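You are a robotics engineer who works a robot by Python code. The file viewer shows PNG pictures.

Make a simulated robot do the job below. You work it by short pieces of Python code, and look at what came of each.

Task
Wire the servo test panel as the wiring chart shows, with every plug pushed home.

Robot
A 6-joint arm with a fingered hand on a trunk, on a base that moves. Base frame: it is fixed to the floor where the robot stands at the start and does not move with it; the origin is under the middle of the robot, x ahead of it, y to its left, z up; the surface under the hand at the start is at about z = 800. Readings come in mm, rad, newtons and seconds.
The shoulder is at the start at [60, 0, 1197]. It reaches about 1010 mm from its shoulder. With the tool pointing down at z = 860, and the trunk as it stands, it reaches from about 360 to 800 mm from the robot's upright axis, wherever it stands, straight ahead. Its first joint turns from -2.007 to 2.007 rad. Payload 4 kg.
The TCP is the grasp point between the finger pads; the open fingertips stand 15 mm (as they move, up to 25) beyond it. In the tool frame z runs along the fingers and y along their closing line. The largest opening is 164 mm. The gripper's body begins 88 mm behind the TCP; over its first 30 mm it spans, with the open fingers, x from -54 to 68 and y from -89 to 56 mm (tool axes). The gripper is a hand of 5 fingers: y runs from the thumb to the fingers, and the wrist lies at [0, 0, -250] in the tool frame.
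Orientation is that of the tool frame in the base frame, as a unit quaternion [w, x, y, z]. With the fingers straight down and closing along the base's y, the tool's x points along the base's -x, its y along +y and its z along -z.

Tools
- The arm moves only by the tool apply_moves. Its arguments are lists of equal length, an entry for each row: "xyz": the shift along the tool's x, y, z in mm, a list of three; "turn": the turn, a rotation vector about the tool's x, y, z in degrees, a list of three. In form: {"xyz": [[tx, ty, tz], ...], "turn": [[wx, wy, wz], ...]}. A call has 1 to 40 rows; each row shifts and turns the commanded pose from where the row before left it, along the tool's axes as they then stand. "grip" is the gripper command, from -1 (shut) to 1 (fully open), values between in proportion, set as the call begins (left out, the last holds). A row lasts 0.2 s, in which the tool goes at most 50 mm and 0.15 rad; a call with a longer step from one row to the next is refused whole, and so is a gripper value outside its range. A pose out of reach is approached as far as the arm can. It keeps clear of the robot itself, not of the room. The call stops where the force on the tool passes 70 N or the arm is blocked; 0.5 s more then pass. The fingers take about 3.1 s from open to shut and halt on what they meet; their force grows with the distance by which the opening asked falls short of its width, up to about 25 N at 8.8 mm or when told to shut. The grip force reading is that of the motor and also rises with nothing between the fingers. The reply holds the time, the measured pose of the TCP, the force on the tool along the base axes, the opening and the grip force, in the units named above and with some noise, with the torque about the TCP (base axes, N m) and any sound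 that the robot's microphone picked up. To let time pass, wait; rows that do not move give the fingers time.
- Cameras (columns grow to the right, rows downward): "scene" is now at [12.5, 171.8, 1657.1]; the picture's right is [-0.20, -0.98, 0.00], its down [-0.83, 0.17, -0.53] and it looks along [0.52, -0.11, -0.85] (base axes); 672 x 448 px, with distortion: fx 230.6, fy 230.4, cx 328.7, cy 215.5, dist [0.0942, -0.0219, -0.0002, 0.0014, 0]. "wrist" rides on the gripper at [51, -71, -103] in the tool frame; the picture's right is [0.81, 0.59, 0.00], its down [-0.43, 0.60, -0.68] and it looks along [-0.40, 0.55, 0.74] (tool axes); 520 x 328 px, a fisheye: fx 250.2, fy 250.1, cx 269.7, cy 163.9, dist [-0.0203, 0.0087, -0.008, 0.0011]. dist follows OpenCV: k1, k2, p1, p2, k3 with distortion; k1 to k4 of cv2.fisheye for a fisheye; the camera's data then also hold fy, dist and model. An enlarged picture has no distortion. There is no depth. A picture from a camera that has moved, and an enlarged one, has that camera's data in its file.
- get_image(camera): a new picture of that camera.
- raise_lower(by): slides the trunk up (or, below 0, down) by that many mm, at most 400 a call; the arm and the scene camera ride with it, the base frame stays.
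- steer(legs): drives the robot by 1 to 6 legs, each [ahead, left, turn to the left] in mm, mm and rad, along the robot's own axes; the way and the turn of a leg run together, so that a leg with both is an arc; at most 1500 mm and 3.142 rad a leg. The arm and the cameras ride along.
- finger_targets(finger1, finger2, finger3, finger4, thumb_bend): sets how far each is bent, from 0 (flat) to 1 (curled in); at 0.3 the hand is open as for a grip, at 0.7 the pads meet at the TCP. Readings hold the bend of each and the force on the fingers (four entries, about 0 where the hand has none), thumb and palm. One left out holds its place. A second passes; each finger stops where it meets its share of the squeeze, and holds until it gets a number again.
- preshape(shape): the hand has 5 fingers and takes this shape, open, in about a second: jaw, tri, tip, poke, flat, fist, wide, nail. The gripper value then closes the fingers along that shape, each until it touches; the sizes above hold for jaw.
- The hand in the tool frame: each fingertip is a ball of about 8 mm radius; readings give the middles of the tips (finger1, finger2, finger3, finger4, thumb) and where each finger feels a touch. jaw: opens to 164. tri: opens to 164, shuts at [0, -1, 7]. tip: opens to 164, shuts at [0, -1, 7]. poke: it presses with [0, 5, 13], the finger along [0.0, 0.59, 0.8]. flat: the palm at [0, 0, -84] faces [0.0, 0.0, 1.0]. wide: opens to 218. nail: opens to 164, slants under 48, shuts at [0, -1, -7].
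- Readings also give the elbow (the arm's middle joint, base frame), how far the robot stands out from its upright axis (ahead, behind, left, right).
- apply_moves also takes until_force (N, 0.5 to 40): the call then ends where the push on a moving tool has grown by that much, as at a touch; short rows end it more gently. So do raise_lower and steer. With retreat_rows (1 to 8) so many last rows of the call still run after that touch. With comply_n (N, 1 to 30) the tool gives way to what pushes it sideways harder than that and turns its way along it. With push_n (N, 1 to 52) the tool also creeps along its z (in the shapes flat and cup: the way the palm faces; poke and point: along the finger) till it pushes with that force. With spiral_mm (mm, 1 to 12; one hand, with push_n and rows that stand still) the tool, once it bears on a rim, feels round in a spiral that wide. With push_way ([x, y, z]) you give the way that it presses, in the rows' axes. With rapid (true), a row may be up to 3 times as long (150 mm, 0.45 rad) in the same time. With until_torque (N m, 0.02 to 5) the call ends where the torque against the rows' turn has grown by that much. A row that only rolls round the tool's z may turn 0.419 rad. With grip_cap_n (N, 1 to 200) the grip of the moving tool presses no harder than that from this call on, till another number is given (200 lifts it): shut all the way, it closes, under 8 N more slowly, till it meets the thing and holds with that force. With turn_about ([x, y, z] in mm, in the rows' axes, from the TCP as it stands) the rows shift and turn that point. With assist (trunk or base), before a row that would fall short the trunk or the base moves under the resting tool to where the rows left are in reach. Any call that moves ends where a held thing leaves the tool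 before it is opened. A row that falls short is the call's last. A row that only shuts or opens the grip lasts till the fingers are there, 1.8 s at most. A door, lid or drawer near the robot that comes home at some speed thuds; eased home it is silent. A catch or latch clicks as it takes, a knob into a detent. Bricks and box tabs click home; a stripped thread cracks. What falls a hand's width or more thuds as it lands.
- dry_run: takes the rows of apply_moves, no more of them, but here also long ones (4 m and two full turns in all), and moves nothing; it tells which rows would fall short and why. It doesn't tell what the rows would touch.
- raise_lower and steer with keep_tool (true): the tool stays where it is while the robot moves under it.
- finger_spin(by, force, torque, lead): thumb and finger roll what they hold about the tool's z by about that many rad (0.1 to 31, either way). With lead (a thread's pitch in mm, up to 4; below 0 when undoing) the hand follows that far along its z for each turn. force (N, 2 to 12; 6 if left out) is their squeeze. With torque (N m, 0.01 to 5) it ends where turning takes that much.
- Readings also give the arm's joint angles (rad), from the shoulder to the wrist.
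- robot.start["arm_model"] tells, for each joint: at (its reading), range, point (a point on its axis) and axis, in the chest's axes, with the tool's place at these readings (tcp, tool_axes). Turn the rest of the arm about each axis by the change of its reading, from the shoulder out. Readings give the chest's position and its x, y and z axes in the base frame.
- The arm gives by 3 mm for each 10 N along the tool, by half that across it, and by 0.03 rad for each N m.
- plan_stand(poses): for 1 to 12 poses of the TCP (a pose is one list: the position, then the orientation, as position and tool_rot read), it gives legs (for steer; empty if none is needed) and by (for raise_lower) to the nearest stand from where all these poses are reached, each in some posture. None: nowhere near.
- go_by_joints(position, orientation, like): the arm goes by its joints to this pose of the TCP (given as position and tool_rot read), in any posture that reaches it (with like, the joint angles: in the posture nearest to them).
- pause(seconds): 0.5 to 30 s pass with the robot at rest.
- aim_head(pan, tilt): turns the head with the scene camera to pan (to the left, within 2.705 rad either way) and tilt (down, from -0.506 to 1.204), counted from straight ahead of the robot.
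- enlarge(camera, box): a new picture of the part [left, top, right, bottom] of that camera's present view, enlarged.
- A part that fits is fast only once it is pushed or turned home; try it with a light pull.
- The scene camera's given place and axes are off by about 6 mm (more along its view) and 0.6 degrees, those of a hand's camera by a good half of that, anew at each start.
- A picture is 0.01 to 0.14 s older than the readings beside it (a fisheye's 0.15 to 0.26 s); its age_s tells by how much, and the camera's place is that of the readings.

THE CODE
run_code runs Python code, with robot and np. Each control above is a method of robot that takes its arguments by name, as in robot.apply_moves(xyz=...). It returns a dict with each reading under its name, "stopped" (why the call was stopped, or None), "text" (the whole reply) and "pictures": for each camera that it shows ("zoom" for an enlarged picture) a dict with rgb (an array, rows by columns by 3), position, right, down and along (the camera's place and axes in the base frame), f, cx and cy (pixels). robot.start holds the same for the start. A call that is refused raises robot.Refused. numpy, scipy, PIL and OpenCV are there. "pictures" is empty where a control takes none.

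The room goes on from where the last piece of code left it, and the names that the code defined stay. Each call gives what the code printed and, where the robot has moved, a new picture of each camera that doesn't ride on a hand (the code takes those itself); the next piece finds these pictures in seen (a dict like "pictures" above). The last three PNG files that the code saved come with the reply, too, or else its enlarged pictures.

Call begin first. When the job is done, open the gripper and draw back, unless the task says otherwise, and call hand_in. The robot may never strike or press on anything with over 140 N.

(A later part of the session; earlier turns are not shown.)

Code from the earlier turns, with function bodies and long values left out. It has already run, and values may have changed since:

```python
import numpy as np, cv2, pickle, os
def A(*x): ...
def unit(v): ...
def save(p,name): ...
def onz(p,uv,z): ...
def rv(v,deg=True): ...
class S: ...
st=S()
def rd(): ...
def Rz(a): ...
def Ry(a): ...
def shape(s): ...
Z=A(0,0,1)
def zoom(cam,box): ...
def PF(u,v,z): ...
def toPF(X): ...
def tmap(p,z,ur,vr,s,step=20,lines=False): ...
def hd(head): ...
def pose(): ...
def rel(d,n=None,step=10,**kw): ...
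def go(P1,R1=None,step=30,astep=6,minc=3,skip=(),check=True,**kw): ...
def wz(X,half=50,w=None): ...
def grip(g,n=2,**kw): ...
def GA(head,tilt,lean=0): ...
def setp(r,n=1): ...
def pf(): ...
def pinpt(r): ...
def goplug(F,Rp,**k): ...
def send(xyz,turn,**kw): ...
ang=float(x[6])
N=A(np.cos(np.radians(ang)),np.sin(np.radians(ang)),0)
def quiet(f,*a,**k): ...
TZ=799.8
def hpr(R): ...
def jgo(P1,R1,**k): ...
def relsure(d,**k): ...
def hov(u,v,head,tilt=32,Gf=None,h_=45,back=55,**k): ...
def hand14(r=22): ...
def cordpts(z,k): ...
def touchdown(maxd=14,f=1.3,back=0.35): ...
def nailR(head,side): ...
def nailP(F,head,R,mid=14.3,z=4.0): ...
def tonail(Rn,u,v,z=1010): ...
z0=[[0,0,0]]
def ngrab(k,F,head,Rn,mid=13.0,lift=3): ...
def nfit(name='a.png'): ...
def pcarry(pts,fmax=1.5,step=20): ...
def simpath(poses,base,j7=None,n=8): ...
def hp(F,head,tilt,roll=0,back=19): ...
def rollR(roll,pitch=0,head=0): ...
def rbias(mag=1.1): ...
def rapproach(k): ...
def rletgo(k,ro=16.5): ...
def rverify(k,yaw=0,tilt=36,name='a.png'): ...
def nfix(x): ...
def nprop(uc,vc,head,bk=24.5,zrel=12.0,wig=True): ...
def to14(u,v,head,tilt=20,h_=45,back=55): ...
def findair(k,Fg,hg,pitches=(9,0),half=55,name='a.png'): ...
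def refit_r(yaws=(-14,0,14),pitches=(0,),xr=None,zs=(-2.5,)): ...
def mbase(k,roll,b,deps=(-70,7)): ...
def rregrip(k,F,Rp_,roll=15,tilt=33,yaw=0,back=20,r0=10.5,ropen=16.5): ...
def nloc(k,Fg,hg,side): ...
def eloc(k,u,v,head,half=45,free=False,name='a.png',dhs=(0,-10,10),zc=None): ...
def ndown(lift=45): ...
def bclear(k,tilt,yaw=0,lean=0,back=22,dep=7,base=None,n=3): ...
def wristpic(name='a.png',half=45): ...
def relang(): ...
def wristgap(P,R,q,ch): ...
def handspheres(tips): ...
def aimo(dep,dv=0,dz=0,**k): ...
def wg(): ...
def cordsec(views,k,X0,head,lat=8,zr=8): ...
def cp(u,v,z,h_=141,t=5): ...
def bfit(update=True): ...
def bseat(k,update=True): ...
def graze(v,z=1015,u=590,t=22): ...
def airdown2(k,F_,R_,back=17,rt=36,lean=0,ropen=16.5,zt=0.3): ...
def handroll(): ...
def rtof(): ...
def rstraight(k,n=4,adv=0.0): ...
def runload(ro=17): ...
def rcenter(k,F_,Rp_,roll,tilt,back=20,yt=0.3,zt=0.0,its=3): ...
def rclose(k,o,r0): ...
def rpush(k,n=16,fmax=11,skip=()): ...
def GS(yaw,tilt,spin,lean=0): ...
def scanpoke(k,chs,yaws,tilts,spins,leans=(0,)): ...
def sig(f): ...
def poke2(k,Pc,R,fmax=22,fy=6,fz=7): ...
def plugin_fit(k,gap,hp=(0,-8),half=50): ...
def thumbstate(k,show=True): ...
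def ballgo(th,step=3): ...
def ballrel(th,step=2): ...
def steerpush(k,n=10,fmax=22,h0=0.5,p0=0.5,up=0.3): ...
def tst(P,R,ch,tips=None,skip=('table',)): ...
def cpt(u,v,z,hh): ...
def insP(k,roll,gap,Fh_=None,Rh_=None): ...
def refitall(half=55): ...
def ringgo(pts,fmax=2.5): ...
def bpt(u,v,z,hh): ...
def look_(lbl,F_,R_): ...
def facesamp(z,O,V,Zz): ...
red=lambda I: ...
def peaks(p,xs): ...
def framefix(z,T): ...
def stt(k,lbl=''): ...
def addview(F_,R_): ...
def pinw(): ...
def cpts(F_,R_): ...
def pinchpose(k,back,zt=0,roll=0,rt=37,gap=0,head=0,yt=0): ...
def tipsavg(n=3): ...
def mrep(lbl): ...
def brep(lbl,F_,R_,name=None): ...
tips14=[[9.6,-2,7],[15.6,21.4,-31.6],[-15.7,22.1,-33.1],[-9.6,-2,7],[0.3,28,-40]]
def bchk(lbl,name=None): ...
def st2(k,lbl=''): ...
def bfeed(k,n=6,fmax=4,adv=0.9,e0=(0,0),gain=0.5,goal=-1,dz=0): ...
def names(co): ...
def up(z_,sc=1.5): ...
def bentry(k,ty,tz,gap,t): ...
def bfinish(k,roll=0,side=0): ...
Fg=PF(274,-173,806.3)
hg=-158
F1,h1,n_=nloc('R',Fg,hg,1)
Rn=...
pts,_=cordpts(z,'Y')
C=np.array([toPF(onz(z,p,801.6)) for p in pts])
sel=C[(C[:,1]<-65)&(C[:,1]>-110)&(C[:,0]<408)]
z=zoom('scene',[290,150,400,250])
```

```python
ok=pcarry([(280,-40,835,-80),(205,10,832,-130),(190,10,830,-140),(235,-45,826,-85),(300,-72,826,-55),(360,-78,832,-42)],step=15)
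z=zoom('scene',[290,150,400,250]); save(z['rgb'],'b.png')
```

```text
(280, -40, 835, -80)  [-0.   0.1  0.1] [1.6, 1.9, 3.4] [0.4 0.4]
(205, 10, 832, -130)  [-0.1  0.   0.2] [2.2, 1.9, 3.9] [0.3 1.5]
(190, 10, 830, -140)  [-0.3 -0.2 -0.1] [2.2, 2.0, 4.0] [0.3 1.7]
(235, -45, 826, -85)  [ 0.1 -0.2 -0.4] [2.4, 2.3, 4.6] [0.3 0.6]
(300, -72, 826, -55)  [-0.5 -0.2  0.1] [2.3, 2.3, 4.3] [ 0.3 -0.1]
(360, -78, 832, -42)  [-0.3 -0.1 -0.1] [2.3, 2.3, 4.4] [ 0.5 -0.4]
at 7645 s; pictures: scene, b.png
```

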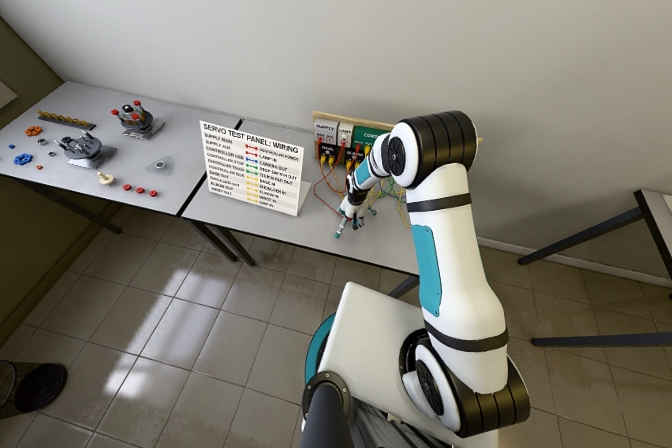

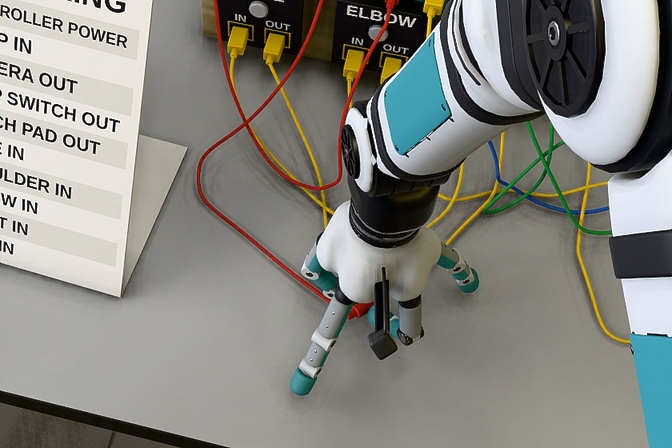

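```python
ok=pcarry([(350,-160,838,-70),(375,-235,842,-90),(395,-265,848,-100)],step=15)
z=zoom('scene',[315,150,440,250]); save(z['rgb'],'b.png')
z=wz(PF(410,-305,802),80); save(tmap(z,802,(360,480),(-370,-240),6,10),'a.png')
```

```text
(350, -160, 838, -70)  [ 0.2 -0.1 -0. ] [2.2, 2.3, 4.2] [ 0.4 -0. ]
(375, -235, 842, -90)  [-0.1  0.  -0.2] [2.3, 2.3, 4.2] [0.4 0.1]
(395, -265, 848, -100)  [-0.3 -0.1  0.1] [2.2, 2.3, 4.2] [0.5 0.3]
at 7651 s; pictures: scene, b.png, a.png
```

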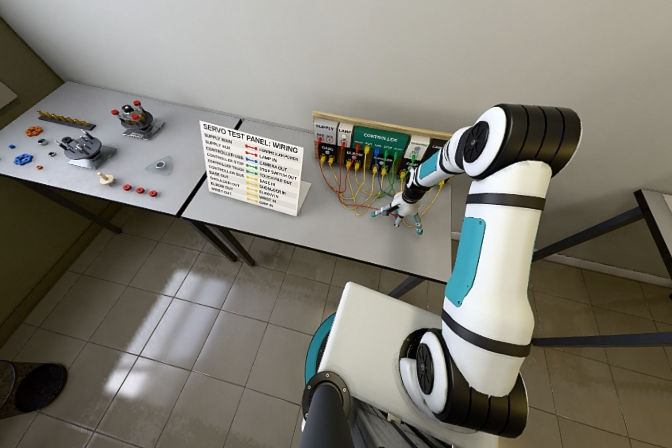

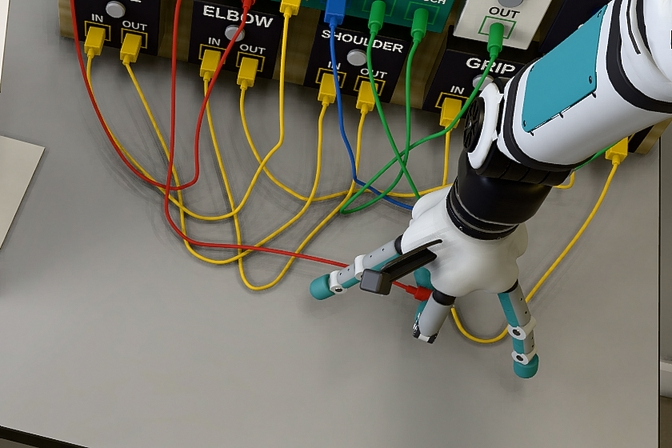

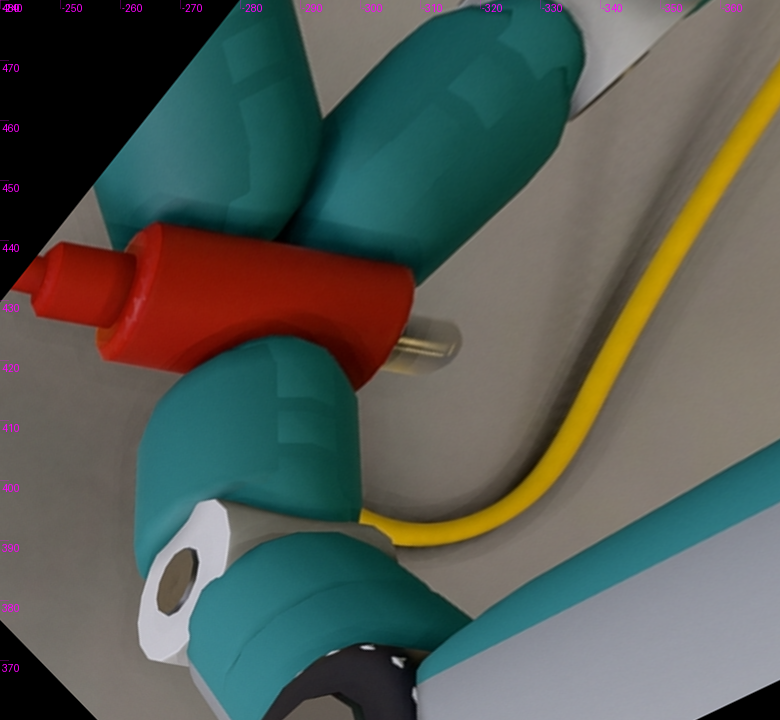

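```python
ok=pcarry([(392,-222,846,-95)],step=15)
z=wz(PF(415,-290,802),70); save(tmap(z,802,(370,470),(-340,-240),7,10),'a.png')
pts,_=cordpts(z,'Y'); C=np.array([toPF(onz(z,p,801.8)) for p in pts])
sel=C[(C[:,1]>-312)&(C[:,0]<470)]; print(np.round(sel[np.argsort(sel[:,0])][::max(1,len(sel)//16),:2],1).tolist())
for h_ in (-85,-100):
    Rg=GA(h_,27); print(tst(PF(410,-270,811)-Rg@pinpt(10),Rg,st.r['chest position'],tips=tips14))
```

```text
(392, -222, 846, -95)  [-0.1 -0.3  0.4] [2.3, 1.9, 4.4] [0.5 0.3]
[[396.1, -297.9], [396.9, -297.0], [397.7, -295.6], [398.4, -295.3], [399.8, -293.6], [401.5, -292.7], [404.1, -290.9], [409.0, -288.5], [413.0, -286.7], [416.5, -285.5], [419.4, -284.4], [423.0, -283.1], [426.7, -281.9], [430.2, -280.8], [434.5, -279.4], [438.1, -278.3], [443.2, -276.7]]
(0.72, [-0.8, 0.7, -0.7], (132.6, 'plugGI', 'f4l0'))
(0.6, [-0.6, 0.8, -0.6], (122.0, 'plugSTOP', 'wrist'))
at 7653 s; pictures: scene, a.png
```

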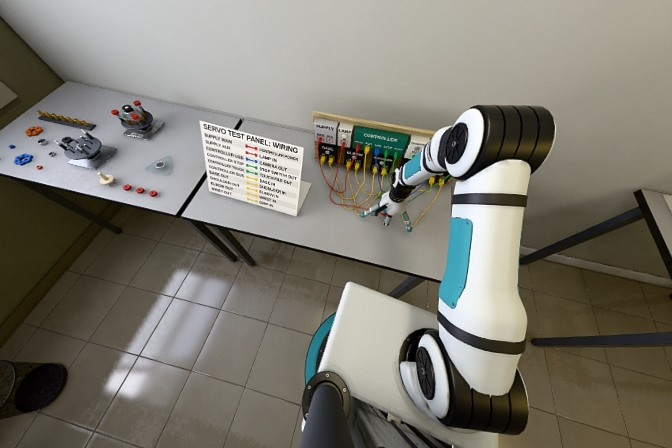

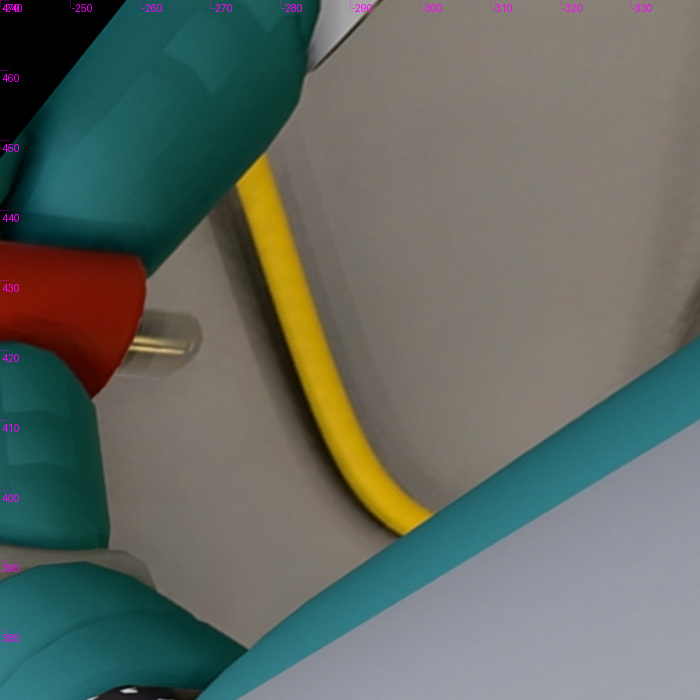

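```python
pcarry([(418,-295,838,-80)])
F0=nprop(417,-285.4,-80,bk=21.5,zrel=12.6,wig=False)
quiet(rel,Z*70-N*20,step=20)
hand14(13.5)
hov(420,-304,-80,tilt=27,h_=30,back=50)
F1,R1=findair('R',PF(421,-306.5,807),-80,pitches=(7,0))
```

```text
(418, -295, 838, -80)  [ 0.1 -0.1 -0.2] [2.5, 2.4, 4.7] [ 0.5 -0.1]
None [ 420.9 -306.7  812.9] [0.19, -0.02, 4.26] [1.9, 2.2, 2.1, 3.1, 3.9, 0.0]
air [ 416.7 -305.7  806.6] [-99.2   6.5] 241 0.019
at 7678 s; pictures: scene, a.png
```

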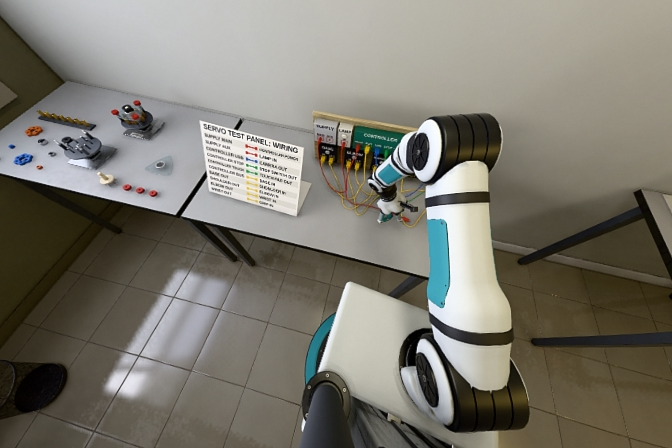

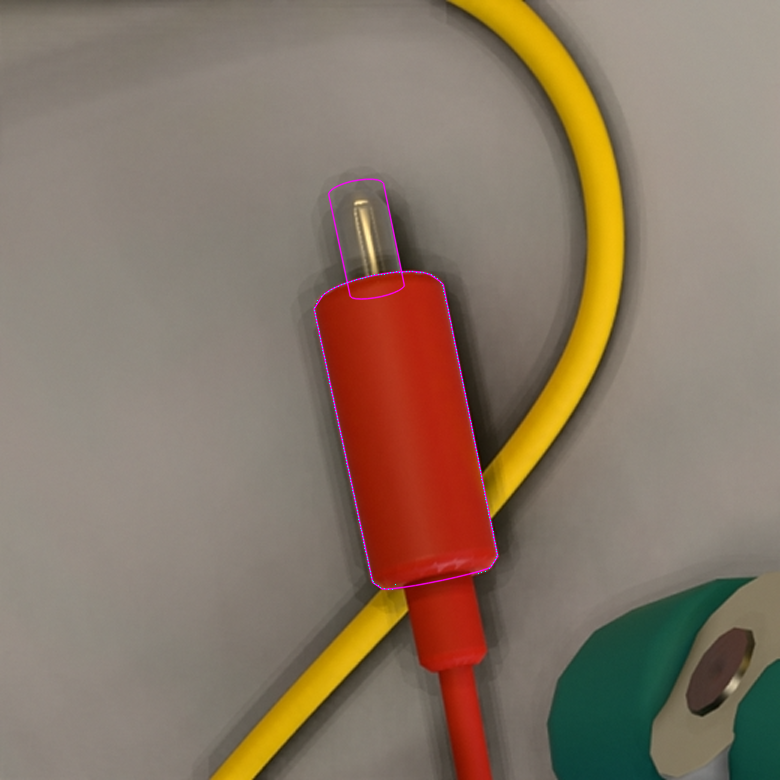

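```python
send(z0,z0,grip_cap_n=13)
hov(417,-302,-99,tilt=27,h_=22,back=52)
F1,R1=findair('R',F1,-99,pitches=(7,))
z=wz(F1-R1[:,0]*28,55)
pts,_=cordpts(z,'Y'); Rf=Rz(ang+hpr(R1)[0])
for zz in (802,804):
    C=np.array([Rf.T@(onz(z,p,zz)-F1) for p in pts]); sel=C[(C[:,0]<-10)&(C[:,1]>-20)&(C[:,1]<35)]
    print(zz,np.round(sel[np.argsort(sel[:,1])][::max(1,len(sel)//10),:2],1).tolist())
```

```text
air [ 415.7 -305.7  805.6] [-99.7   6.5] 252 0.024
802 [[-10.1, -18.7], [-13.3, -15.9], [-16.7, -12.0], [-19.0, -9.0], [-31.0, 9.7], [-32.8, 12.7], [-34.4, 15.3], [-36.4, 18.9], [-38.3, 22.0], [-40.9, 26.2], [-43.1, 29.9]]
804 [[-10.1, -19.4], [-13.2, -16.8], [-16.4, -13.2], [-19.2, -9.6], [-31.2, 9.0], [-33.1, 12.2], [-34.7, 14.8], [-36.8, 18.4], [-39.0, 22.1], [-41.9, 26.7]]
at 7680 s; pictures: scene, a.png
```

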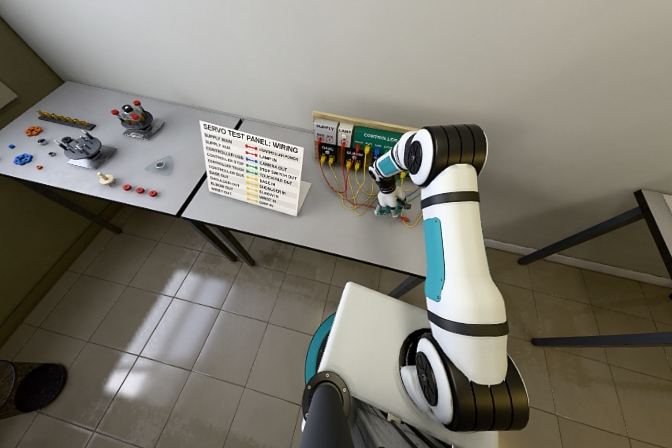

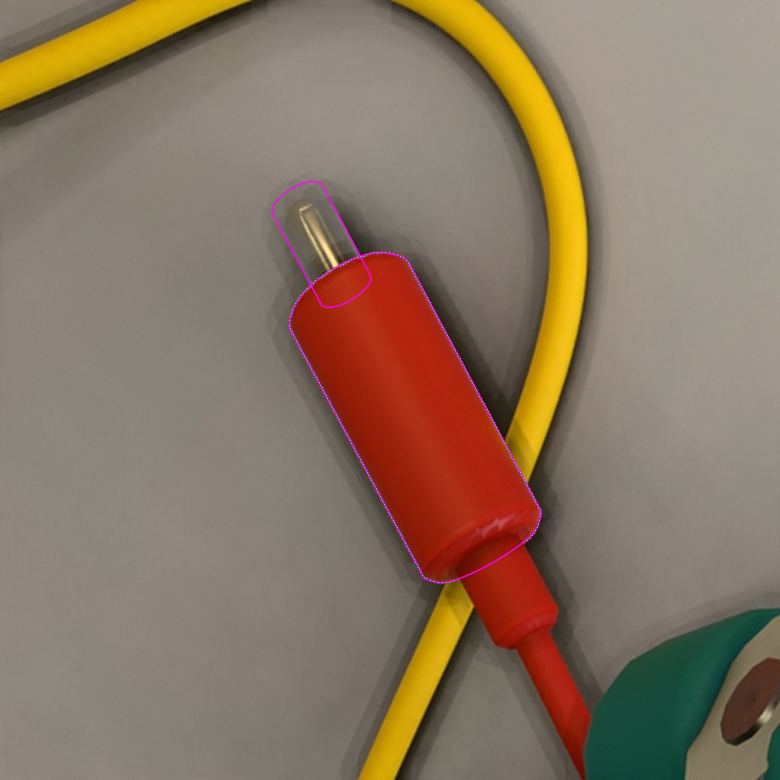

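```python
setp(17); setp(12.6)
e=hpr(R1); Rg=GA(e[0],27); Ft=F1+unit(F1-st.z['position'])*0; Rt=R1
G=Ft-hd(e[0])*44; G[2]=TZ+11.2
quiet(go,G+Z*18-Rg@pinpt(10),Rg,step=8,check=False)
Fa,Ra=brep('hover',Ft,Rt); d=st.rel
quiet(rel,Ra[:,1]*(d[1]-0.5)-Z*17.5,step=3,until_force=1.5)
Fa,Ra=brep('down',Fa,Ra)
for i in range(5):
    d=st.rel
    if d[0]<36.3: break
    quiet(rel,hd(hpr(Ra)[0])*min(2.2,d[0]-35.3)+Ra[:,1]*np.clip((d[1]-0.5)*0.6,-1,1),n=2,filt=0)
    Fa,Ra=brep(i,Fa,Ra,'a.png')
    if max(pf())>1.0: break
```

```text
hover [ 416.8 -305.7  804.7] [-99.3   6.7] 253 rel [ 45.   -0.  -20.4] h30.4 D 27.5 [ 13.2  -5.2   7.3 -14.3  -4.4   6.9] c [nan nan nan] [nan nan nan] F [-0.1  0.1 -0.2] (0.0, 0.0)
down [ 416.9 -304.7  806.1] [-99.2   6.9] 276 rel [40.8  0.2 -0.8] h12.0 D 27.5 [ 13.2  -5.2   7.3 -14.3  -4.4   6.9] c [nan nan nan] [nan nan nan] F [-0.1  0.1 -0.2] (0.0, 0.1)
0 [ 416.5 -304.1  806.2] [-99.1   6.9] 280 rel [37.7 -0.5 -1.1] h12.0 D 27.5 [ 13.2  -5.2   7.3 -14.3  -4.4   6.9] c [nan nan nan] [nan nan nan] F [ 0.  -0.   0.1] (0.0, 0.1)
1 [ 416.5 -304.2  805.3] [-99.2   6.7] 279 rel [36.   1.2 -2.7] h12.4 D 27.5 [ 13.2  -5.2   7.3 -14.3  -4.4   6.9] c [nan nan nan] [nan nan nan] F [ 0.2 -0.  -0. ] (0.0, 0.0)
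at 7690 s; pictures: scene, a.png
```

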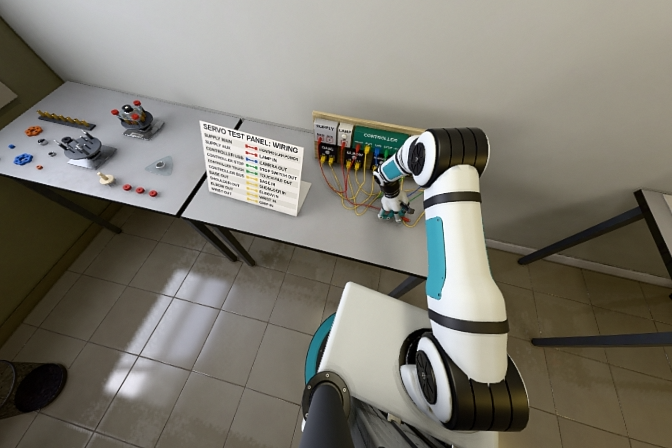

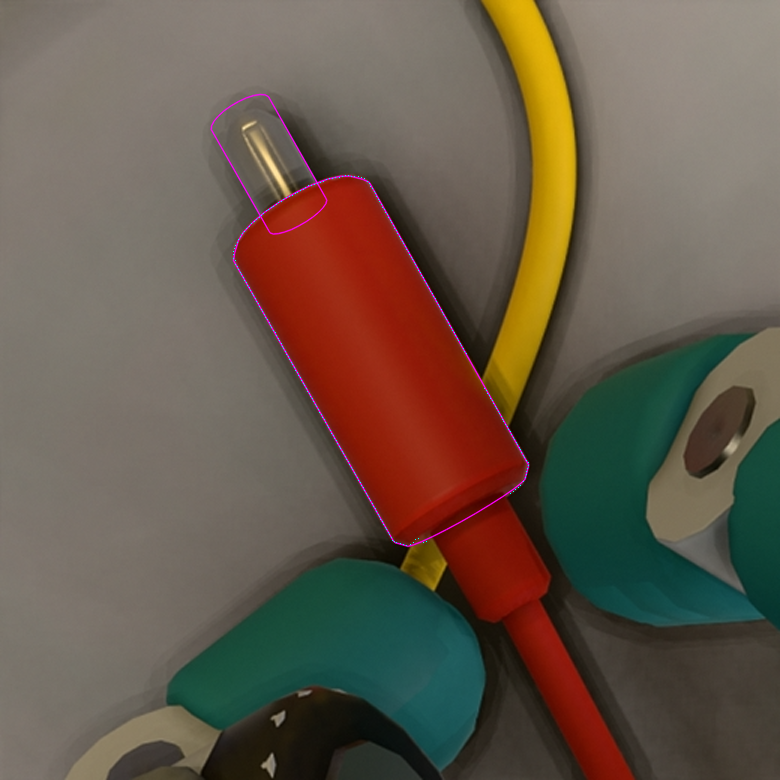

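```python
P,R=pose(); G=P+R@pinpt(10); ax=hd(hpr(Ra)[0])
Rg=rv(ax*3.5)@R
print(toPF(Rg@A(-10,0,0))[2]-toPF(Rg@A(10,0,0))[2])
quiet(go,G+ax*1.0-Z*1.5-Rg@pinpt(10),Rg,step=0.8,astep=1.5,check=False,filt=0)
Fa,Ra=brep('a',Fa,Ra)
Fa,Ra=brep('b',Fa,Ra,'a.png'); print(st.r.get('touch'))
```

```text
1.1689600737228396
a [ 416.5 -305.4  805.8] [-99.3   6.6] 280 rel [35.9  1.5 -0.3] h10.5 D 27.5 [ 13.2  -5.2   7.3 -14.3  -4.4   6.9] c [nan nan nan] [nan nan nan] F [ 0.1  0.1 -0. ] (0.1, 0.1)
b [ 416.6 -305.5  805.7] [-99.1   7. ] 277 rel [36.   1.5 -0.3] h10.5 D 27.5 [ 13.2  -5.2   7.3 -14.3  -4.4   6.9] c [nan nan nan] [nan nan nan] F [0.3 0.2 0. ] (0.1, 0.0)
None
at 7693 s; pictures: scene, a.png
```

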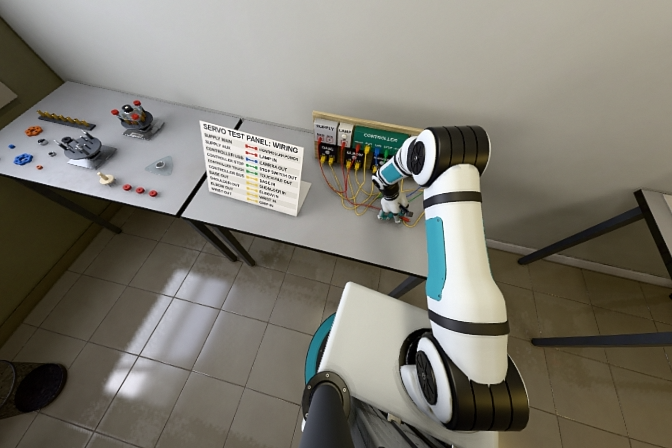

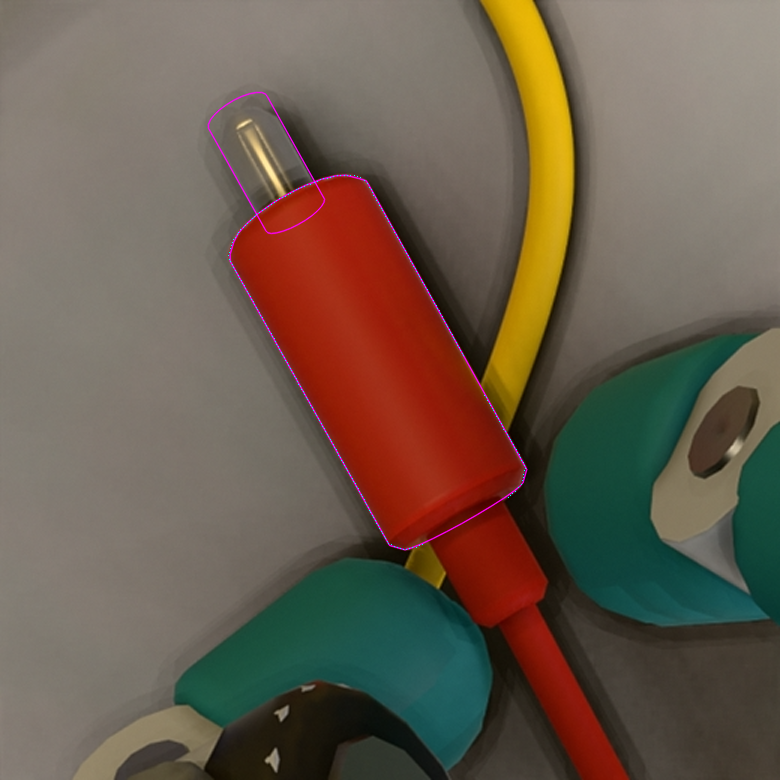

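```python
quiet(rel,ax*0.9+Ra[:,1]*0.9,n=2,filt=0)
setp(10.9); setp(8.6)
Fa,Ra=brep('r8.6',Fa,Ra,'b.png')
relsure(Z*5,step=2)
Fa,Ra=brep('lift',Fa+Z*5,Ra,'a.png'); print(hpr(pose()[1]@GA(0,27).T@Rz(ang)))
```

```text
r8.6 [ 422.5 -306.5  810.9] [-94.7  -9.8] 199 rel [35.3  4.9 -5.9] h10.9 D 20.3 [  9.8  -5.2   7.9 -10.4  -4.    7.2] c [-35.7  -8.    4.9] [-35.2  -1.    6.9] F [-0.1  0.4  0.9] (2.9, 2.5)
lift [ 425.8 -307.6  810.3] [-83.1   6.8] 259 rel [37.4  1.3 -0.8] h15.7 D 18.4 [ 9.8 -6.3  8.2 -8.4 -4.   7. ] c [-36.8  -5.5  -0.5] [-34.7   1.9   1.6] F [ 0.  -0.3 -0.3] (2.4, 2.5)
[-99.61   0.26   3.47]
at 7700 s; pictures: scene, b.png, a.png
```

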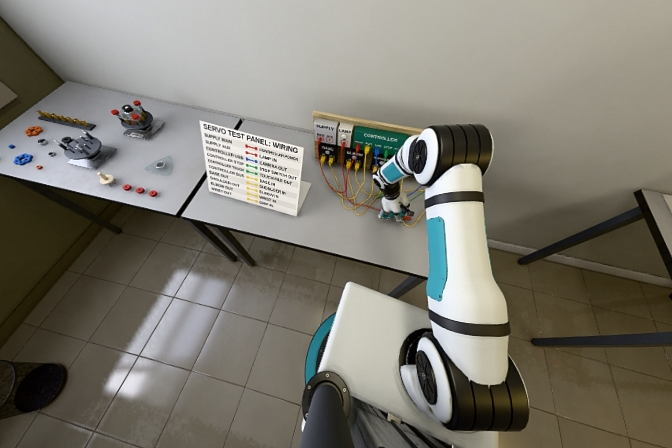

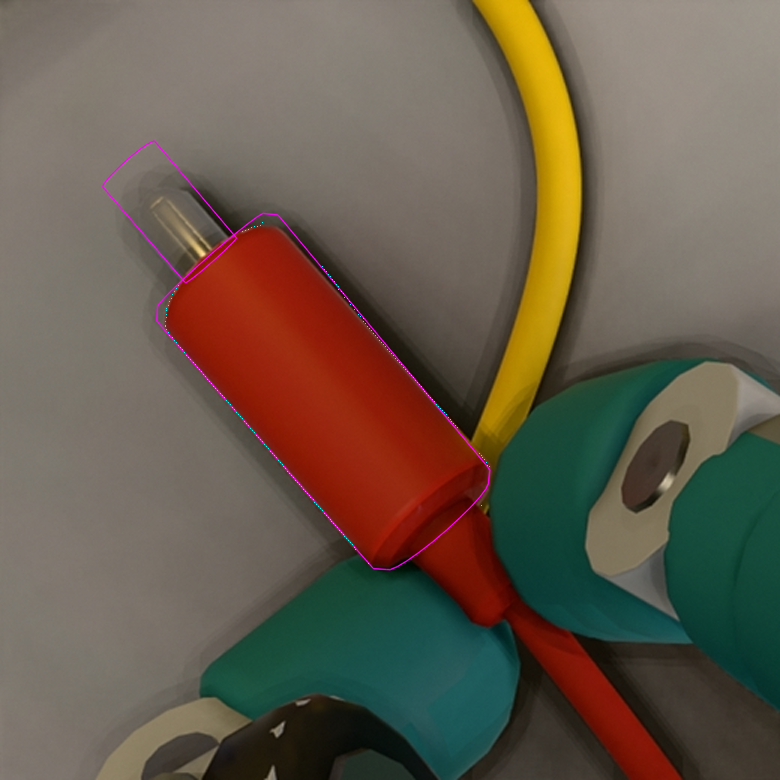

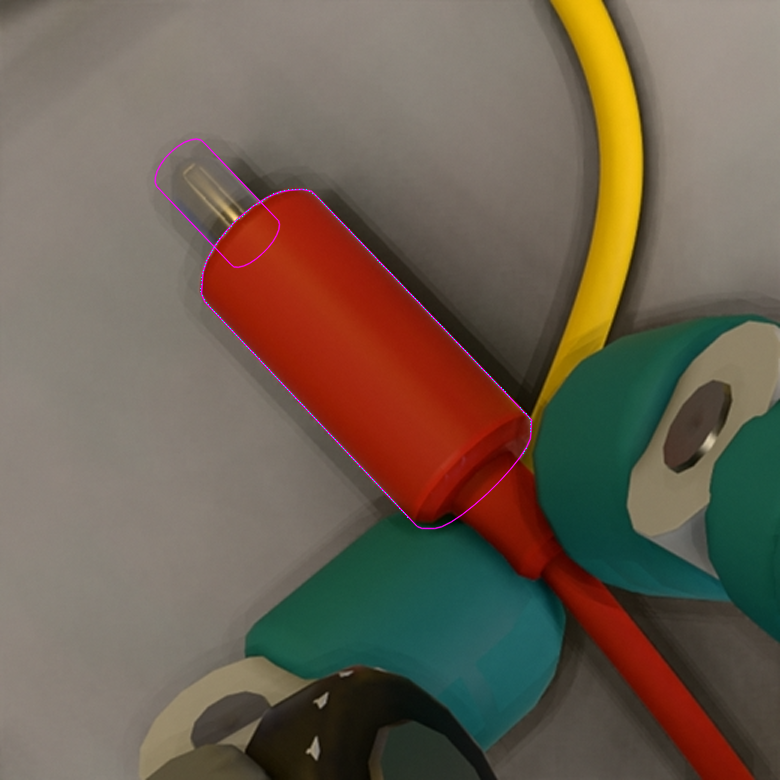

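```python
P,R=pose(); st.Fh=R.T@(Fa-P); st.Rh=R.T@Ra; st.k='R'
z=wz(Fa-Ra[:,0]*20,70); pts,_=cordpts(z,'Y'); C=np.array([toPF(onz(z,p,802)) for p in pts])
sel=C[(C[:,1]>-305)&(C[:,0]<470)]; print(np.round(sel[np.argsort(sel[:,0])][::max(1,len(sel)//12),:2],1).tolist())
Rp=Rz(ang-76)@Ry(9.5); Ftg=PF(415,-286,806.6)+hd(-76)*20.5
quiet(goplug,Ftg+Z*5,Rp,step=2,astep=1.5,check=False)
Fa,Ra=brep('over',Ftg+Z*5,Rp,'b.png')
z=st.z; pts,_=cordpts(z,'Y'); Rf=Rz(ang+hpr(Ra)[0])
C=np.array([Rf.T@(onz(z,p,802)-Fa) for p in pts]); sel=C[(C[:,0]<-5)&(C[:,1]>-20)&(C[:,1]<35)]
print(np.round(sel[np.argsort(sel[:,1])][::max(1,len(sel)//10),:2],1).tolist())
```

```text
[[393.7, -304.7], [394.4, -301.4], [395.5, -297.9], [397.6, -294.2], [398.6, -292.8], [399.3, -292.1], [399.9, -291.5], [400.5, -290.8], [401.9, -289.5], [405.0, -287.2], [409.9, -284.4], [416.3, -282.7], [420.6, -280.6]]
over [ 419.5 -306.1  811.6] [-76.5   9. ] 241 rel [37.4  1.4 -0. ] h17.7 D 18.4 [ 9.8 -6.3  8.2 -8.4 -4.   7. ] c [-36.3  -4.6  -1. ] [-35.4   1.6   0.5] F [ 0.1  0.2 -0.2] (2.3, 2.5)
[[-15.3, -20.0], [-16.2, -19.2], [-16.5, -18.8], [-16.9, -18.4], [-17.2, -17.9], [-17.9, -17.0], [-18.6, -16.0], [-20.3, -12.6], [-21.4, -9.8], [-22.2, -7.3], [-22.9, -4.9]]
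at 7703 s; pictures: scene, b.png
```

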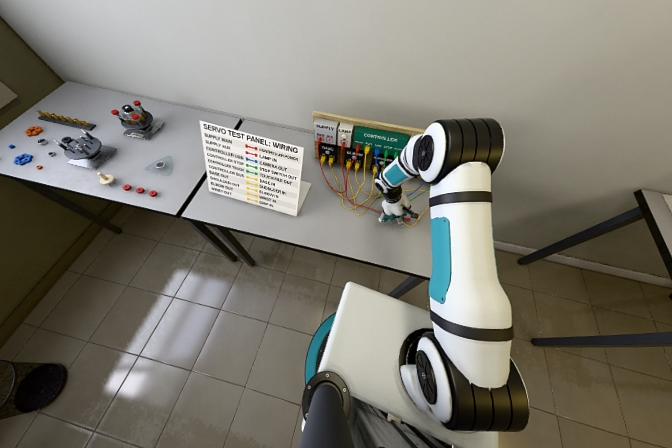

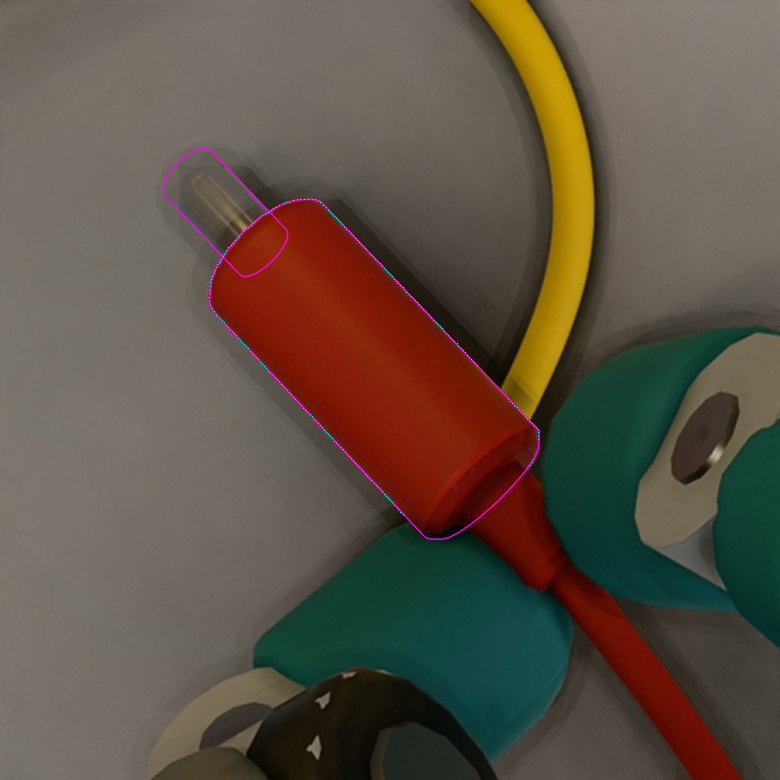

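```python
Ftg=Ftg-hd(-76)*3.2
quiet(goplug,Ftg+Z*4,Rp,step=2,check=False); quiet(goplug,Ftg,Rp,step=1.5,check=False)
Fa,Ra=brep('set',Ftg,Rp)
setp(13.2); rd()
Fa,Ra=brep('open',Fa,Ra,'a.png')
```

```text
set [ 419. -303.  807.] [-76.6   9. ] 244 rel [37.2  0.4 -1.2] h14.1 D 18.4 [ 9.8 -6.3  8.2 -8.4 -4.   7. ] c [-36.8  -3.6   0. ] [-35.3   2.6   1.8] F [-0.1  0.   0.2] (2.5, 2.4)
open [ 411.2 -302.5  808.7] [-94.4  -0.7] 277 rel [36.5  3.7 -5.5] h14.0 D 27.1 [ 14.1  -3.4   6.8 -13.   -3.6   7.1] c [nan nan nan] [nan nan nan] F [ 0.   0.1 -0. ] (0.0, 0.1)
at 7708 s; pictures: scene, a.png
```

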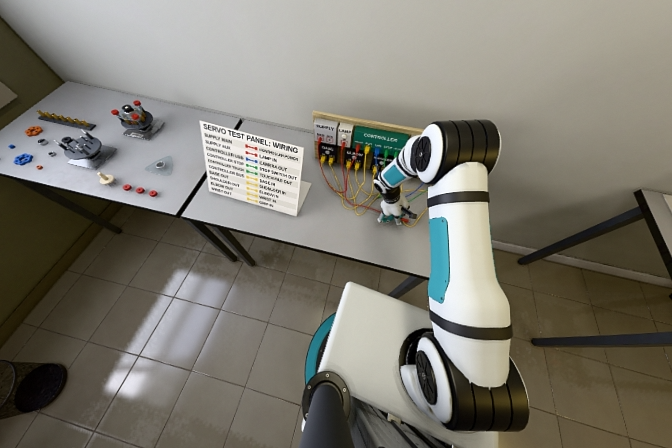

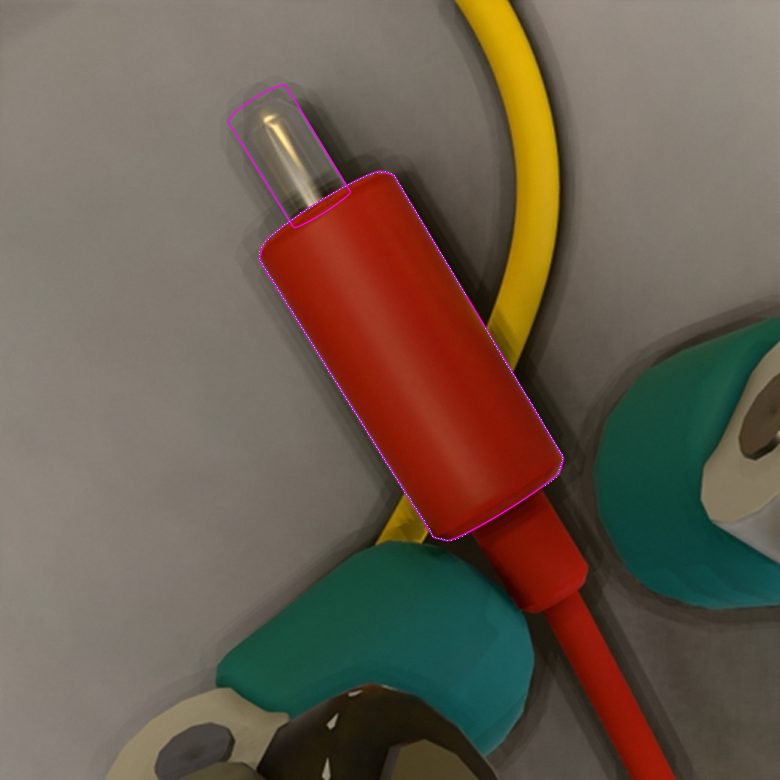

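```python
e=hpr(Ra); d=st.rel; ax=hd(e[0]); lat=np.cross(Z,ax)
P,R=pose(); G=P+R@pinpt(10)+lat*(d[1]-0.5)-ax*0.8; G[2]=G[2]-3.3
Rg=GA(e[0],27)
quiet(go,G+Z*3-Rg@pinpt(10),Rg,step=1.5,astep=1.5,check=False,filt=0)
quiet(go,G-Rg@pinpt(10),Rg,step=1.0,check=False,filt=0)
setp(11.0)
Fa,Ra=brep('low',Fa,Ra); F0=Fa.copy()
for i in range(6):
    quiet(rel,ax*1.4,n=2,filt=0)
    Fa,Ra=brep(i,Fa,Ra,'b.png')
    if (Fa-F0)@ax>3.0 or max(pf())>1.5: break
quiet(rel,-ax*2.0,n=2,filt=0)
Fa,Ra=brep('back',Fa,Ra,'a.png')
```

```text
low [ 410.5 -302.3  809.1] [-95.9  -0.5] 278 rel [37.1  2.2 -0.7] h9.7 D 23.8 [ 12.6  -3.5   6.1 -11.2  -3.7   6.8] c [nan nan nan] [nan nan nan] F [ 0.2  0.2 -0.1] (0.0, 0.1)
0 [ 410.  -302.7  809. ] [-96.5   0.3] 265 rel [36.7  1.7 -1.5] h10.9 D 23.8 [ 12.6  -3.5   6.1 -11.2  -3.7   6.8] c [nan nan nan] [nan nan nan] F [0.2 0.  0.1] (0.1, 0.0)
1 [ 409.7 -302.   808.4] [-97.7   0.9] 241 rel [35.2  2.5 -1.3] h10.4 D 23.8 [ 12.6  -3.5   6.1 -11.2  -3.7   6.8] c [nan nan nan] [nan nan nan] F [-0.   0.2 -0.1] (0.0, 0.0)
2 [ 410.3 -302.8  806.7] [-96.5   4. ] 237 rel [34.2  2.7 -2.6] h11.9 D 23.8 [ 12.6  -3.5   6.1 -11.2  -3.7   6.8] c [nan nan nan] [nan nan nan] F [0.2 0.2 0.3] (0.1, 0.0)
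3 [ 410.3 -304.2  805.8] [-96.6   5.2] 236 rel [34.   2.5 -1.8] h10.9 D 23.8 [ 12.6  -3.5   6.1 -11.2  -3.7   6.8] c [nan nan nan] [nan nan nan] F [-0.1 -0.   0.2] (0.0, 0.1)
4 [ 409.9 -305.5  806. ] [-97.   5.] 232 rel [34.6  2.2 -2.5] h11.8 D 23.8 [ 12.6  -3.5   6.1 -11.2  -3.7   6.8] c [nan nan nan] [nan nan nan] F [-0.   0.2  0.2] (0.0, 0.0)
back [ 408.6 -305.7  807.1] [-98.7   2.3] 254 rel [36.6  1.2 -2.8] h11.6 D 23.8 [ 12.6  -3.5   6.1 -11.2  -3.7   6.8] c [nan nan nan] [nan nan nan] F [ 0.4 -0.2  0.3] (0.0, 0.1)
at 7723 s; pictures: scene, b.png, a.png
```

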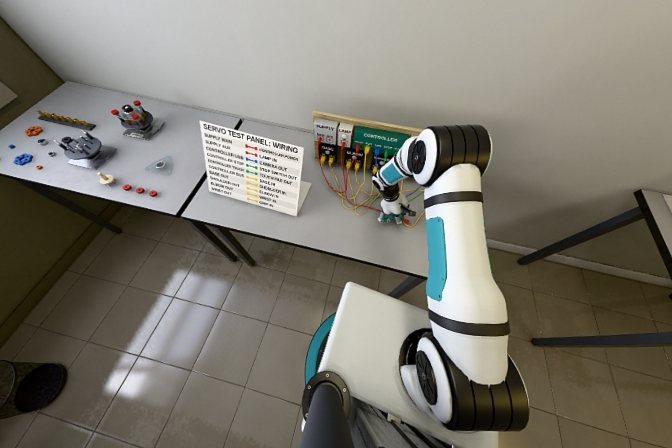

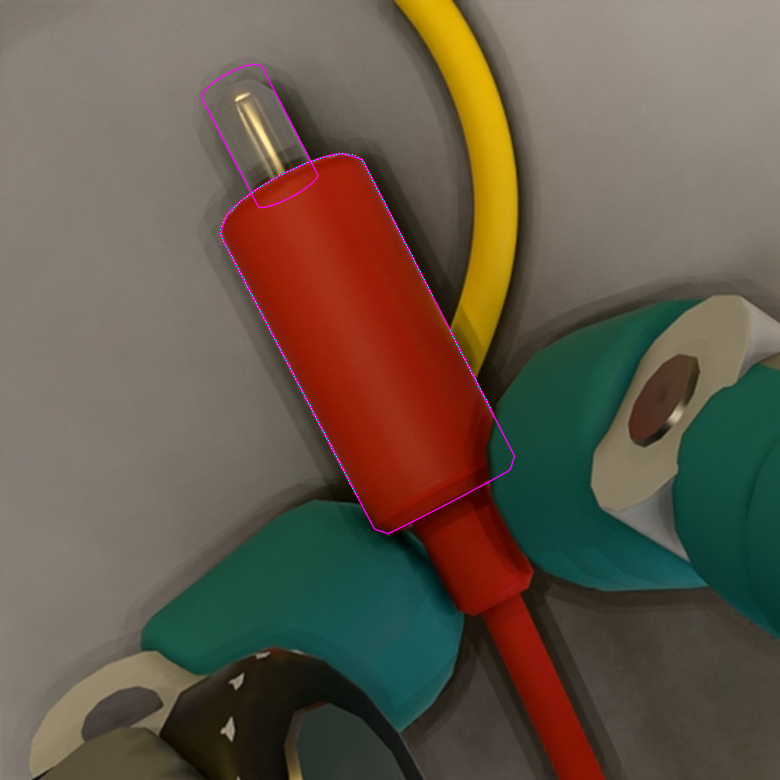

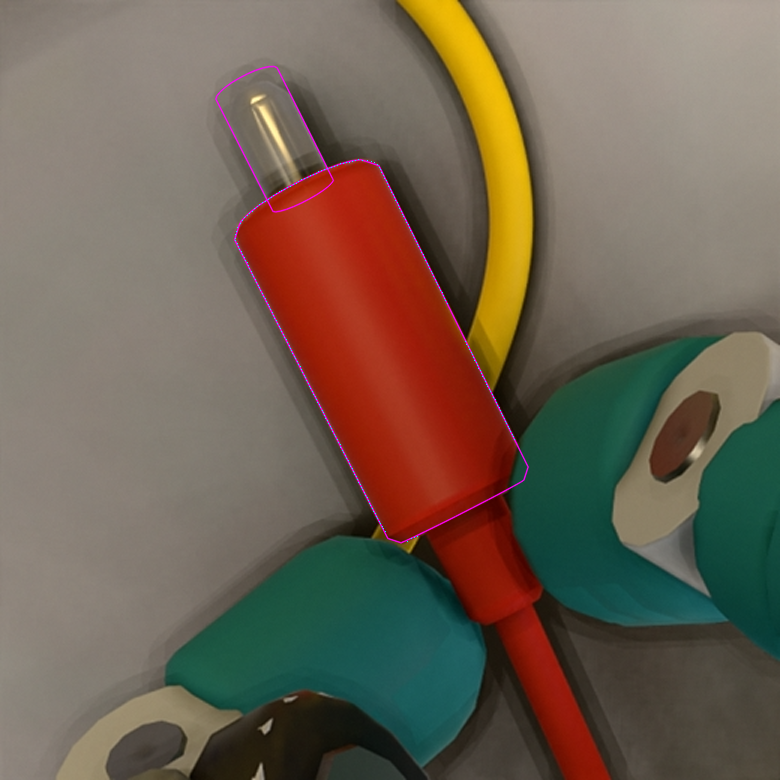

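```python
e=hpr(Ra); ax=hd(e[0]); lat=np.cross(Z,ax)
P,R=pose(); G=P+R@pinpt(10)+ax*1.2
Rg=GA(e[0]+0.5,28)
quiet(go,G-Rg@pinpt(10),Rg,step=0.7,astep=1,check=False,filt=0)
print(touchdown(4,0.8,0.5),pf())
Fa,Ra=brep('a',Fa,Ra); Fa,Ra=brep('b',Fa,Ra,'a.png')
```

```text
[np.float64(11.1), np.float64(10.6)] (0.2, 0.0)
a [ 408.3 -304.7  807.8] [-99.6   2.3] 235 rel [34.8  1.5 -1. ] h10.4 D 23.4 [ 12.2  -3.6   5.9 -11.2  -3.7   6.8] c [nan nan nan] [nan nan nan] F [-0.1 -0.1  0.2] (0.2, 0.3)
b [ 407.7 -304.4  807.9] [-100.4    2.7] 237 rel [34.4  1.2 -1. ] h10.7 D 23.3 [ 12.1  -4.1   5.6 -11.2  -3.7   6.8] c [nan nan nan] [nan nan nan] F [ 0.1 -0.1 -0.1] (0.0, 0.0)
at 7728 s; pictures: scene, a.png
```

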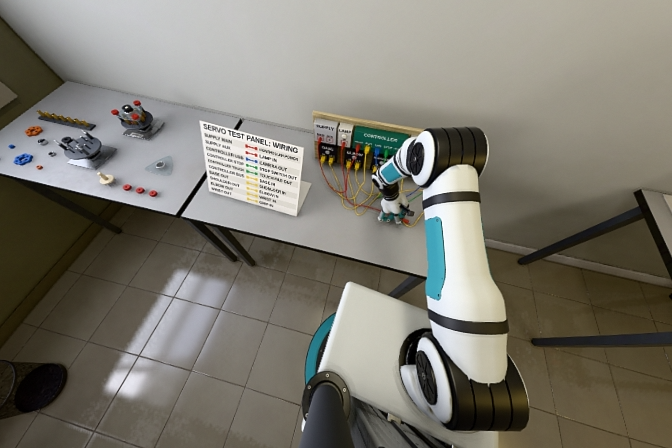

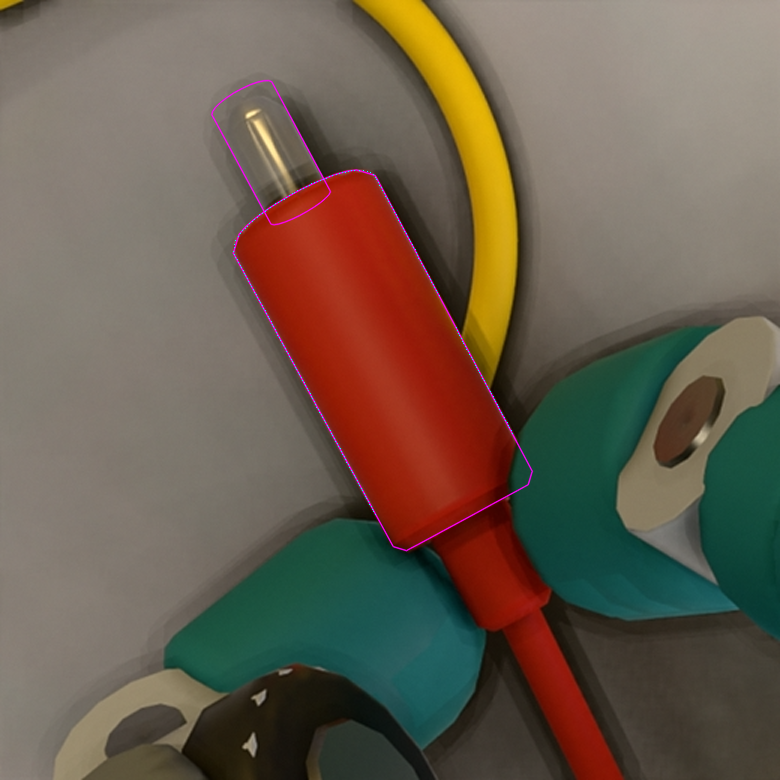

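```python
quiet(rel,-ax*0.3,n=1,filt=0)
setp(8.7)
Fa,Ra=brep('r8.7',Fa,Ra,'b.png')
relsure(Z*5,step=2)
Fa,Ra=brep('lift',Fa+Z*5,Ra,'a.png'); print(hpr(pose()[1]@GA(0,28).T@Rz(ang)))
```

```text
r8.7 [ 411.3 -304.7  808.4] [-94.2  -1.1] 237 rel [36.8  0.9 -3.4] h11.3 D 19.0 [10.1 -3.2  6.  -8.9 -1.9  5.6] c [-36.5  -5.1   0. ] [-36.1   2.6   2.5] F [-0.1  0.   0.8] (3.2, 2.6)
lift [ 411.2 -304.7  810.6] [-94.5   2.9] 236 rel [35.8  1.6 -3.6] h16.2 D 19.0 [10.1 -3.2  6.  -8.9 -1.9  5.6] c [-34.9  -5.3   2.5] [-34.7   2.2   2.5] F [ 0.   0.2 -0.1] (2.4, 2.6)
[-98.19   0.13   0.02]
at 7733 s; pictures: scene, b.png, a.png
```

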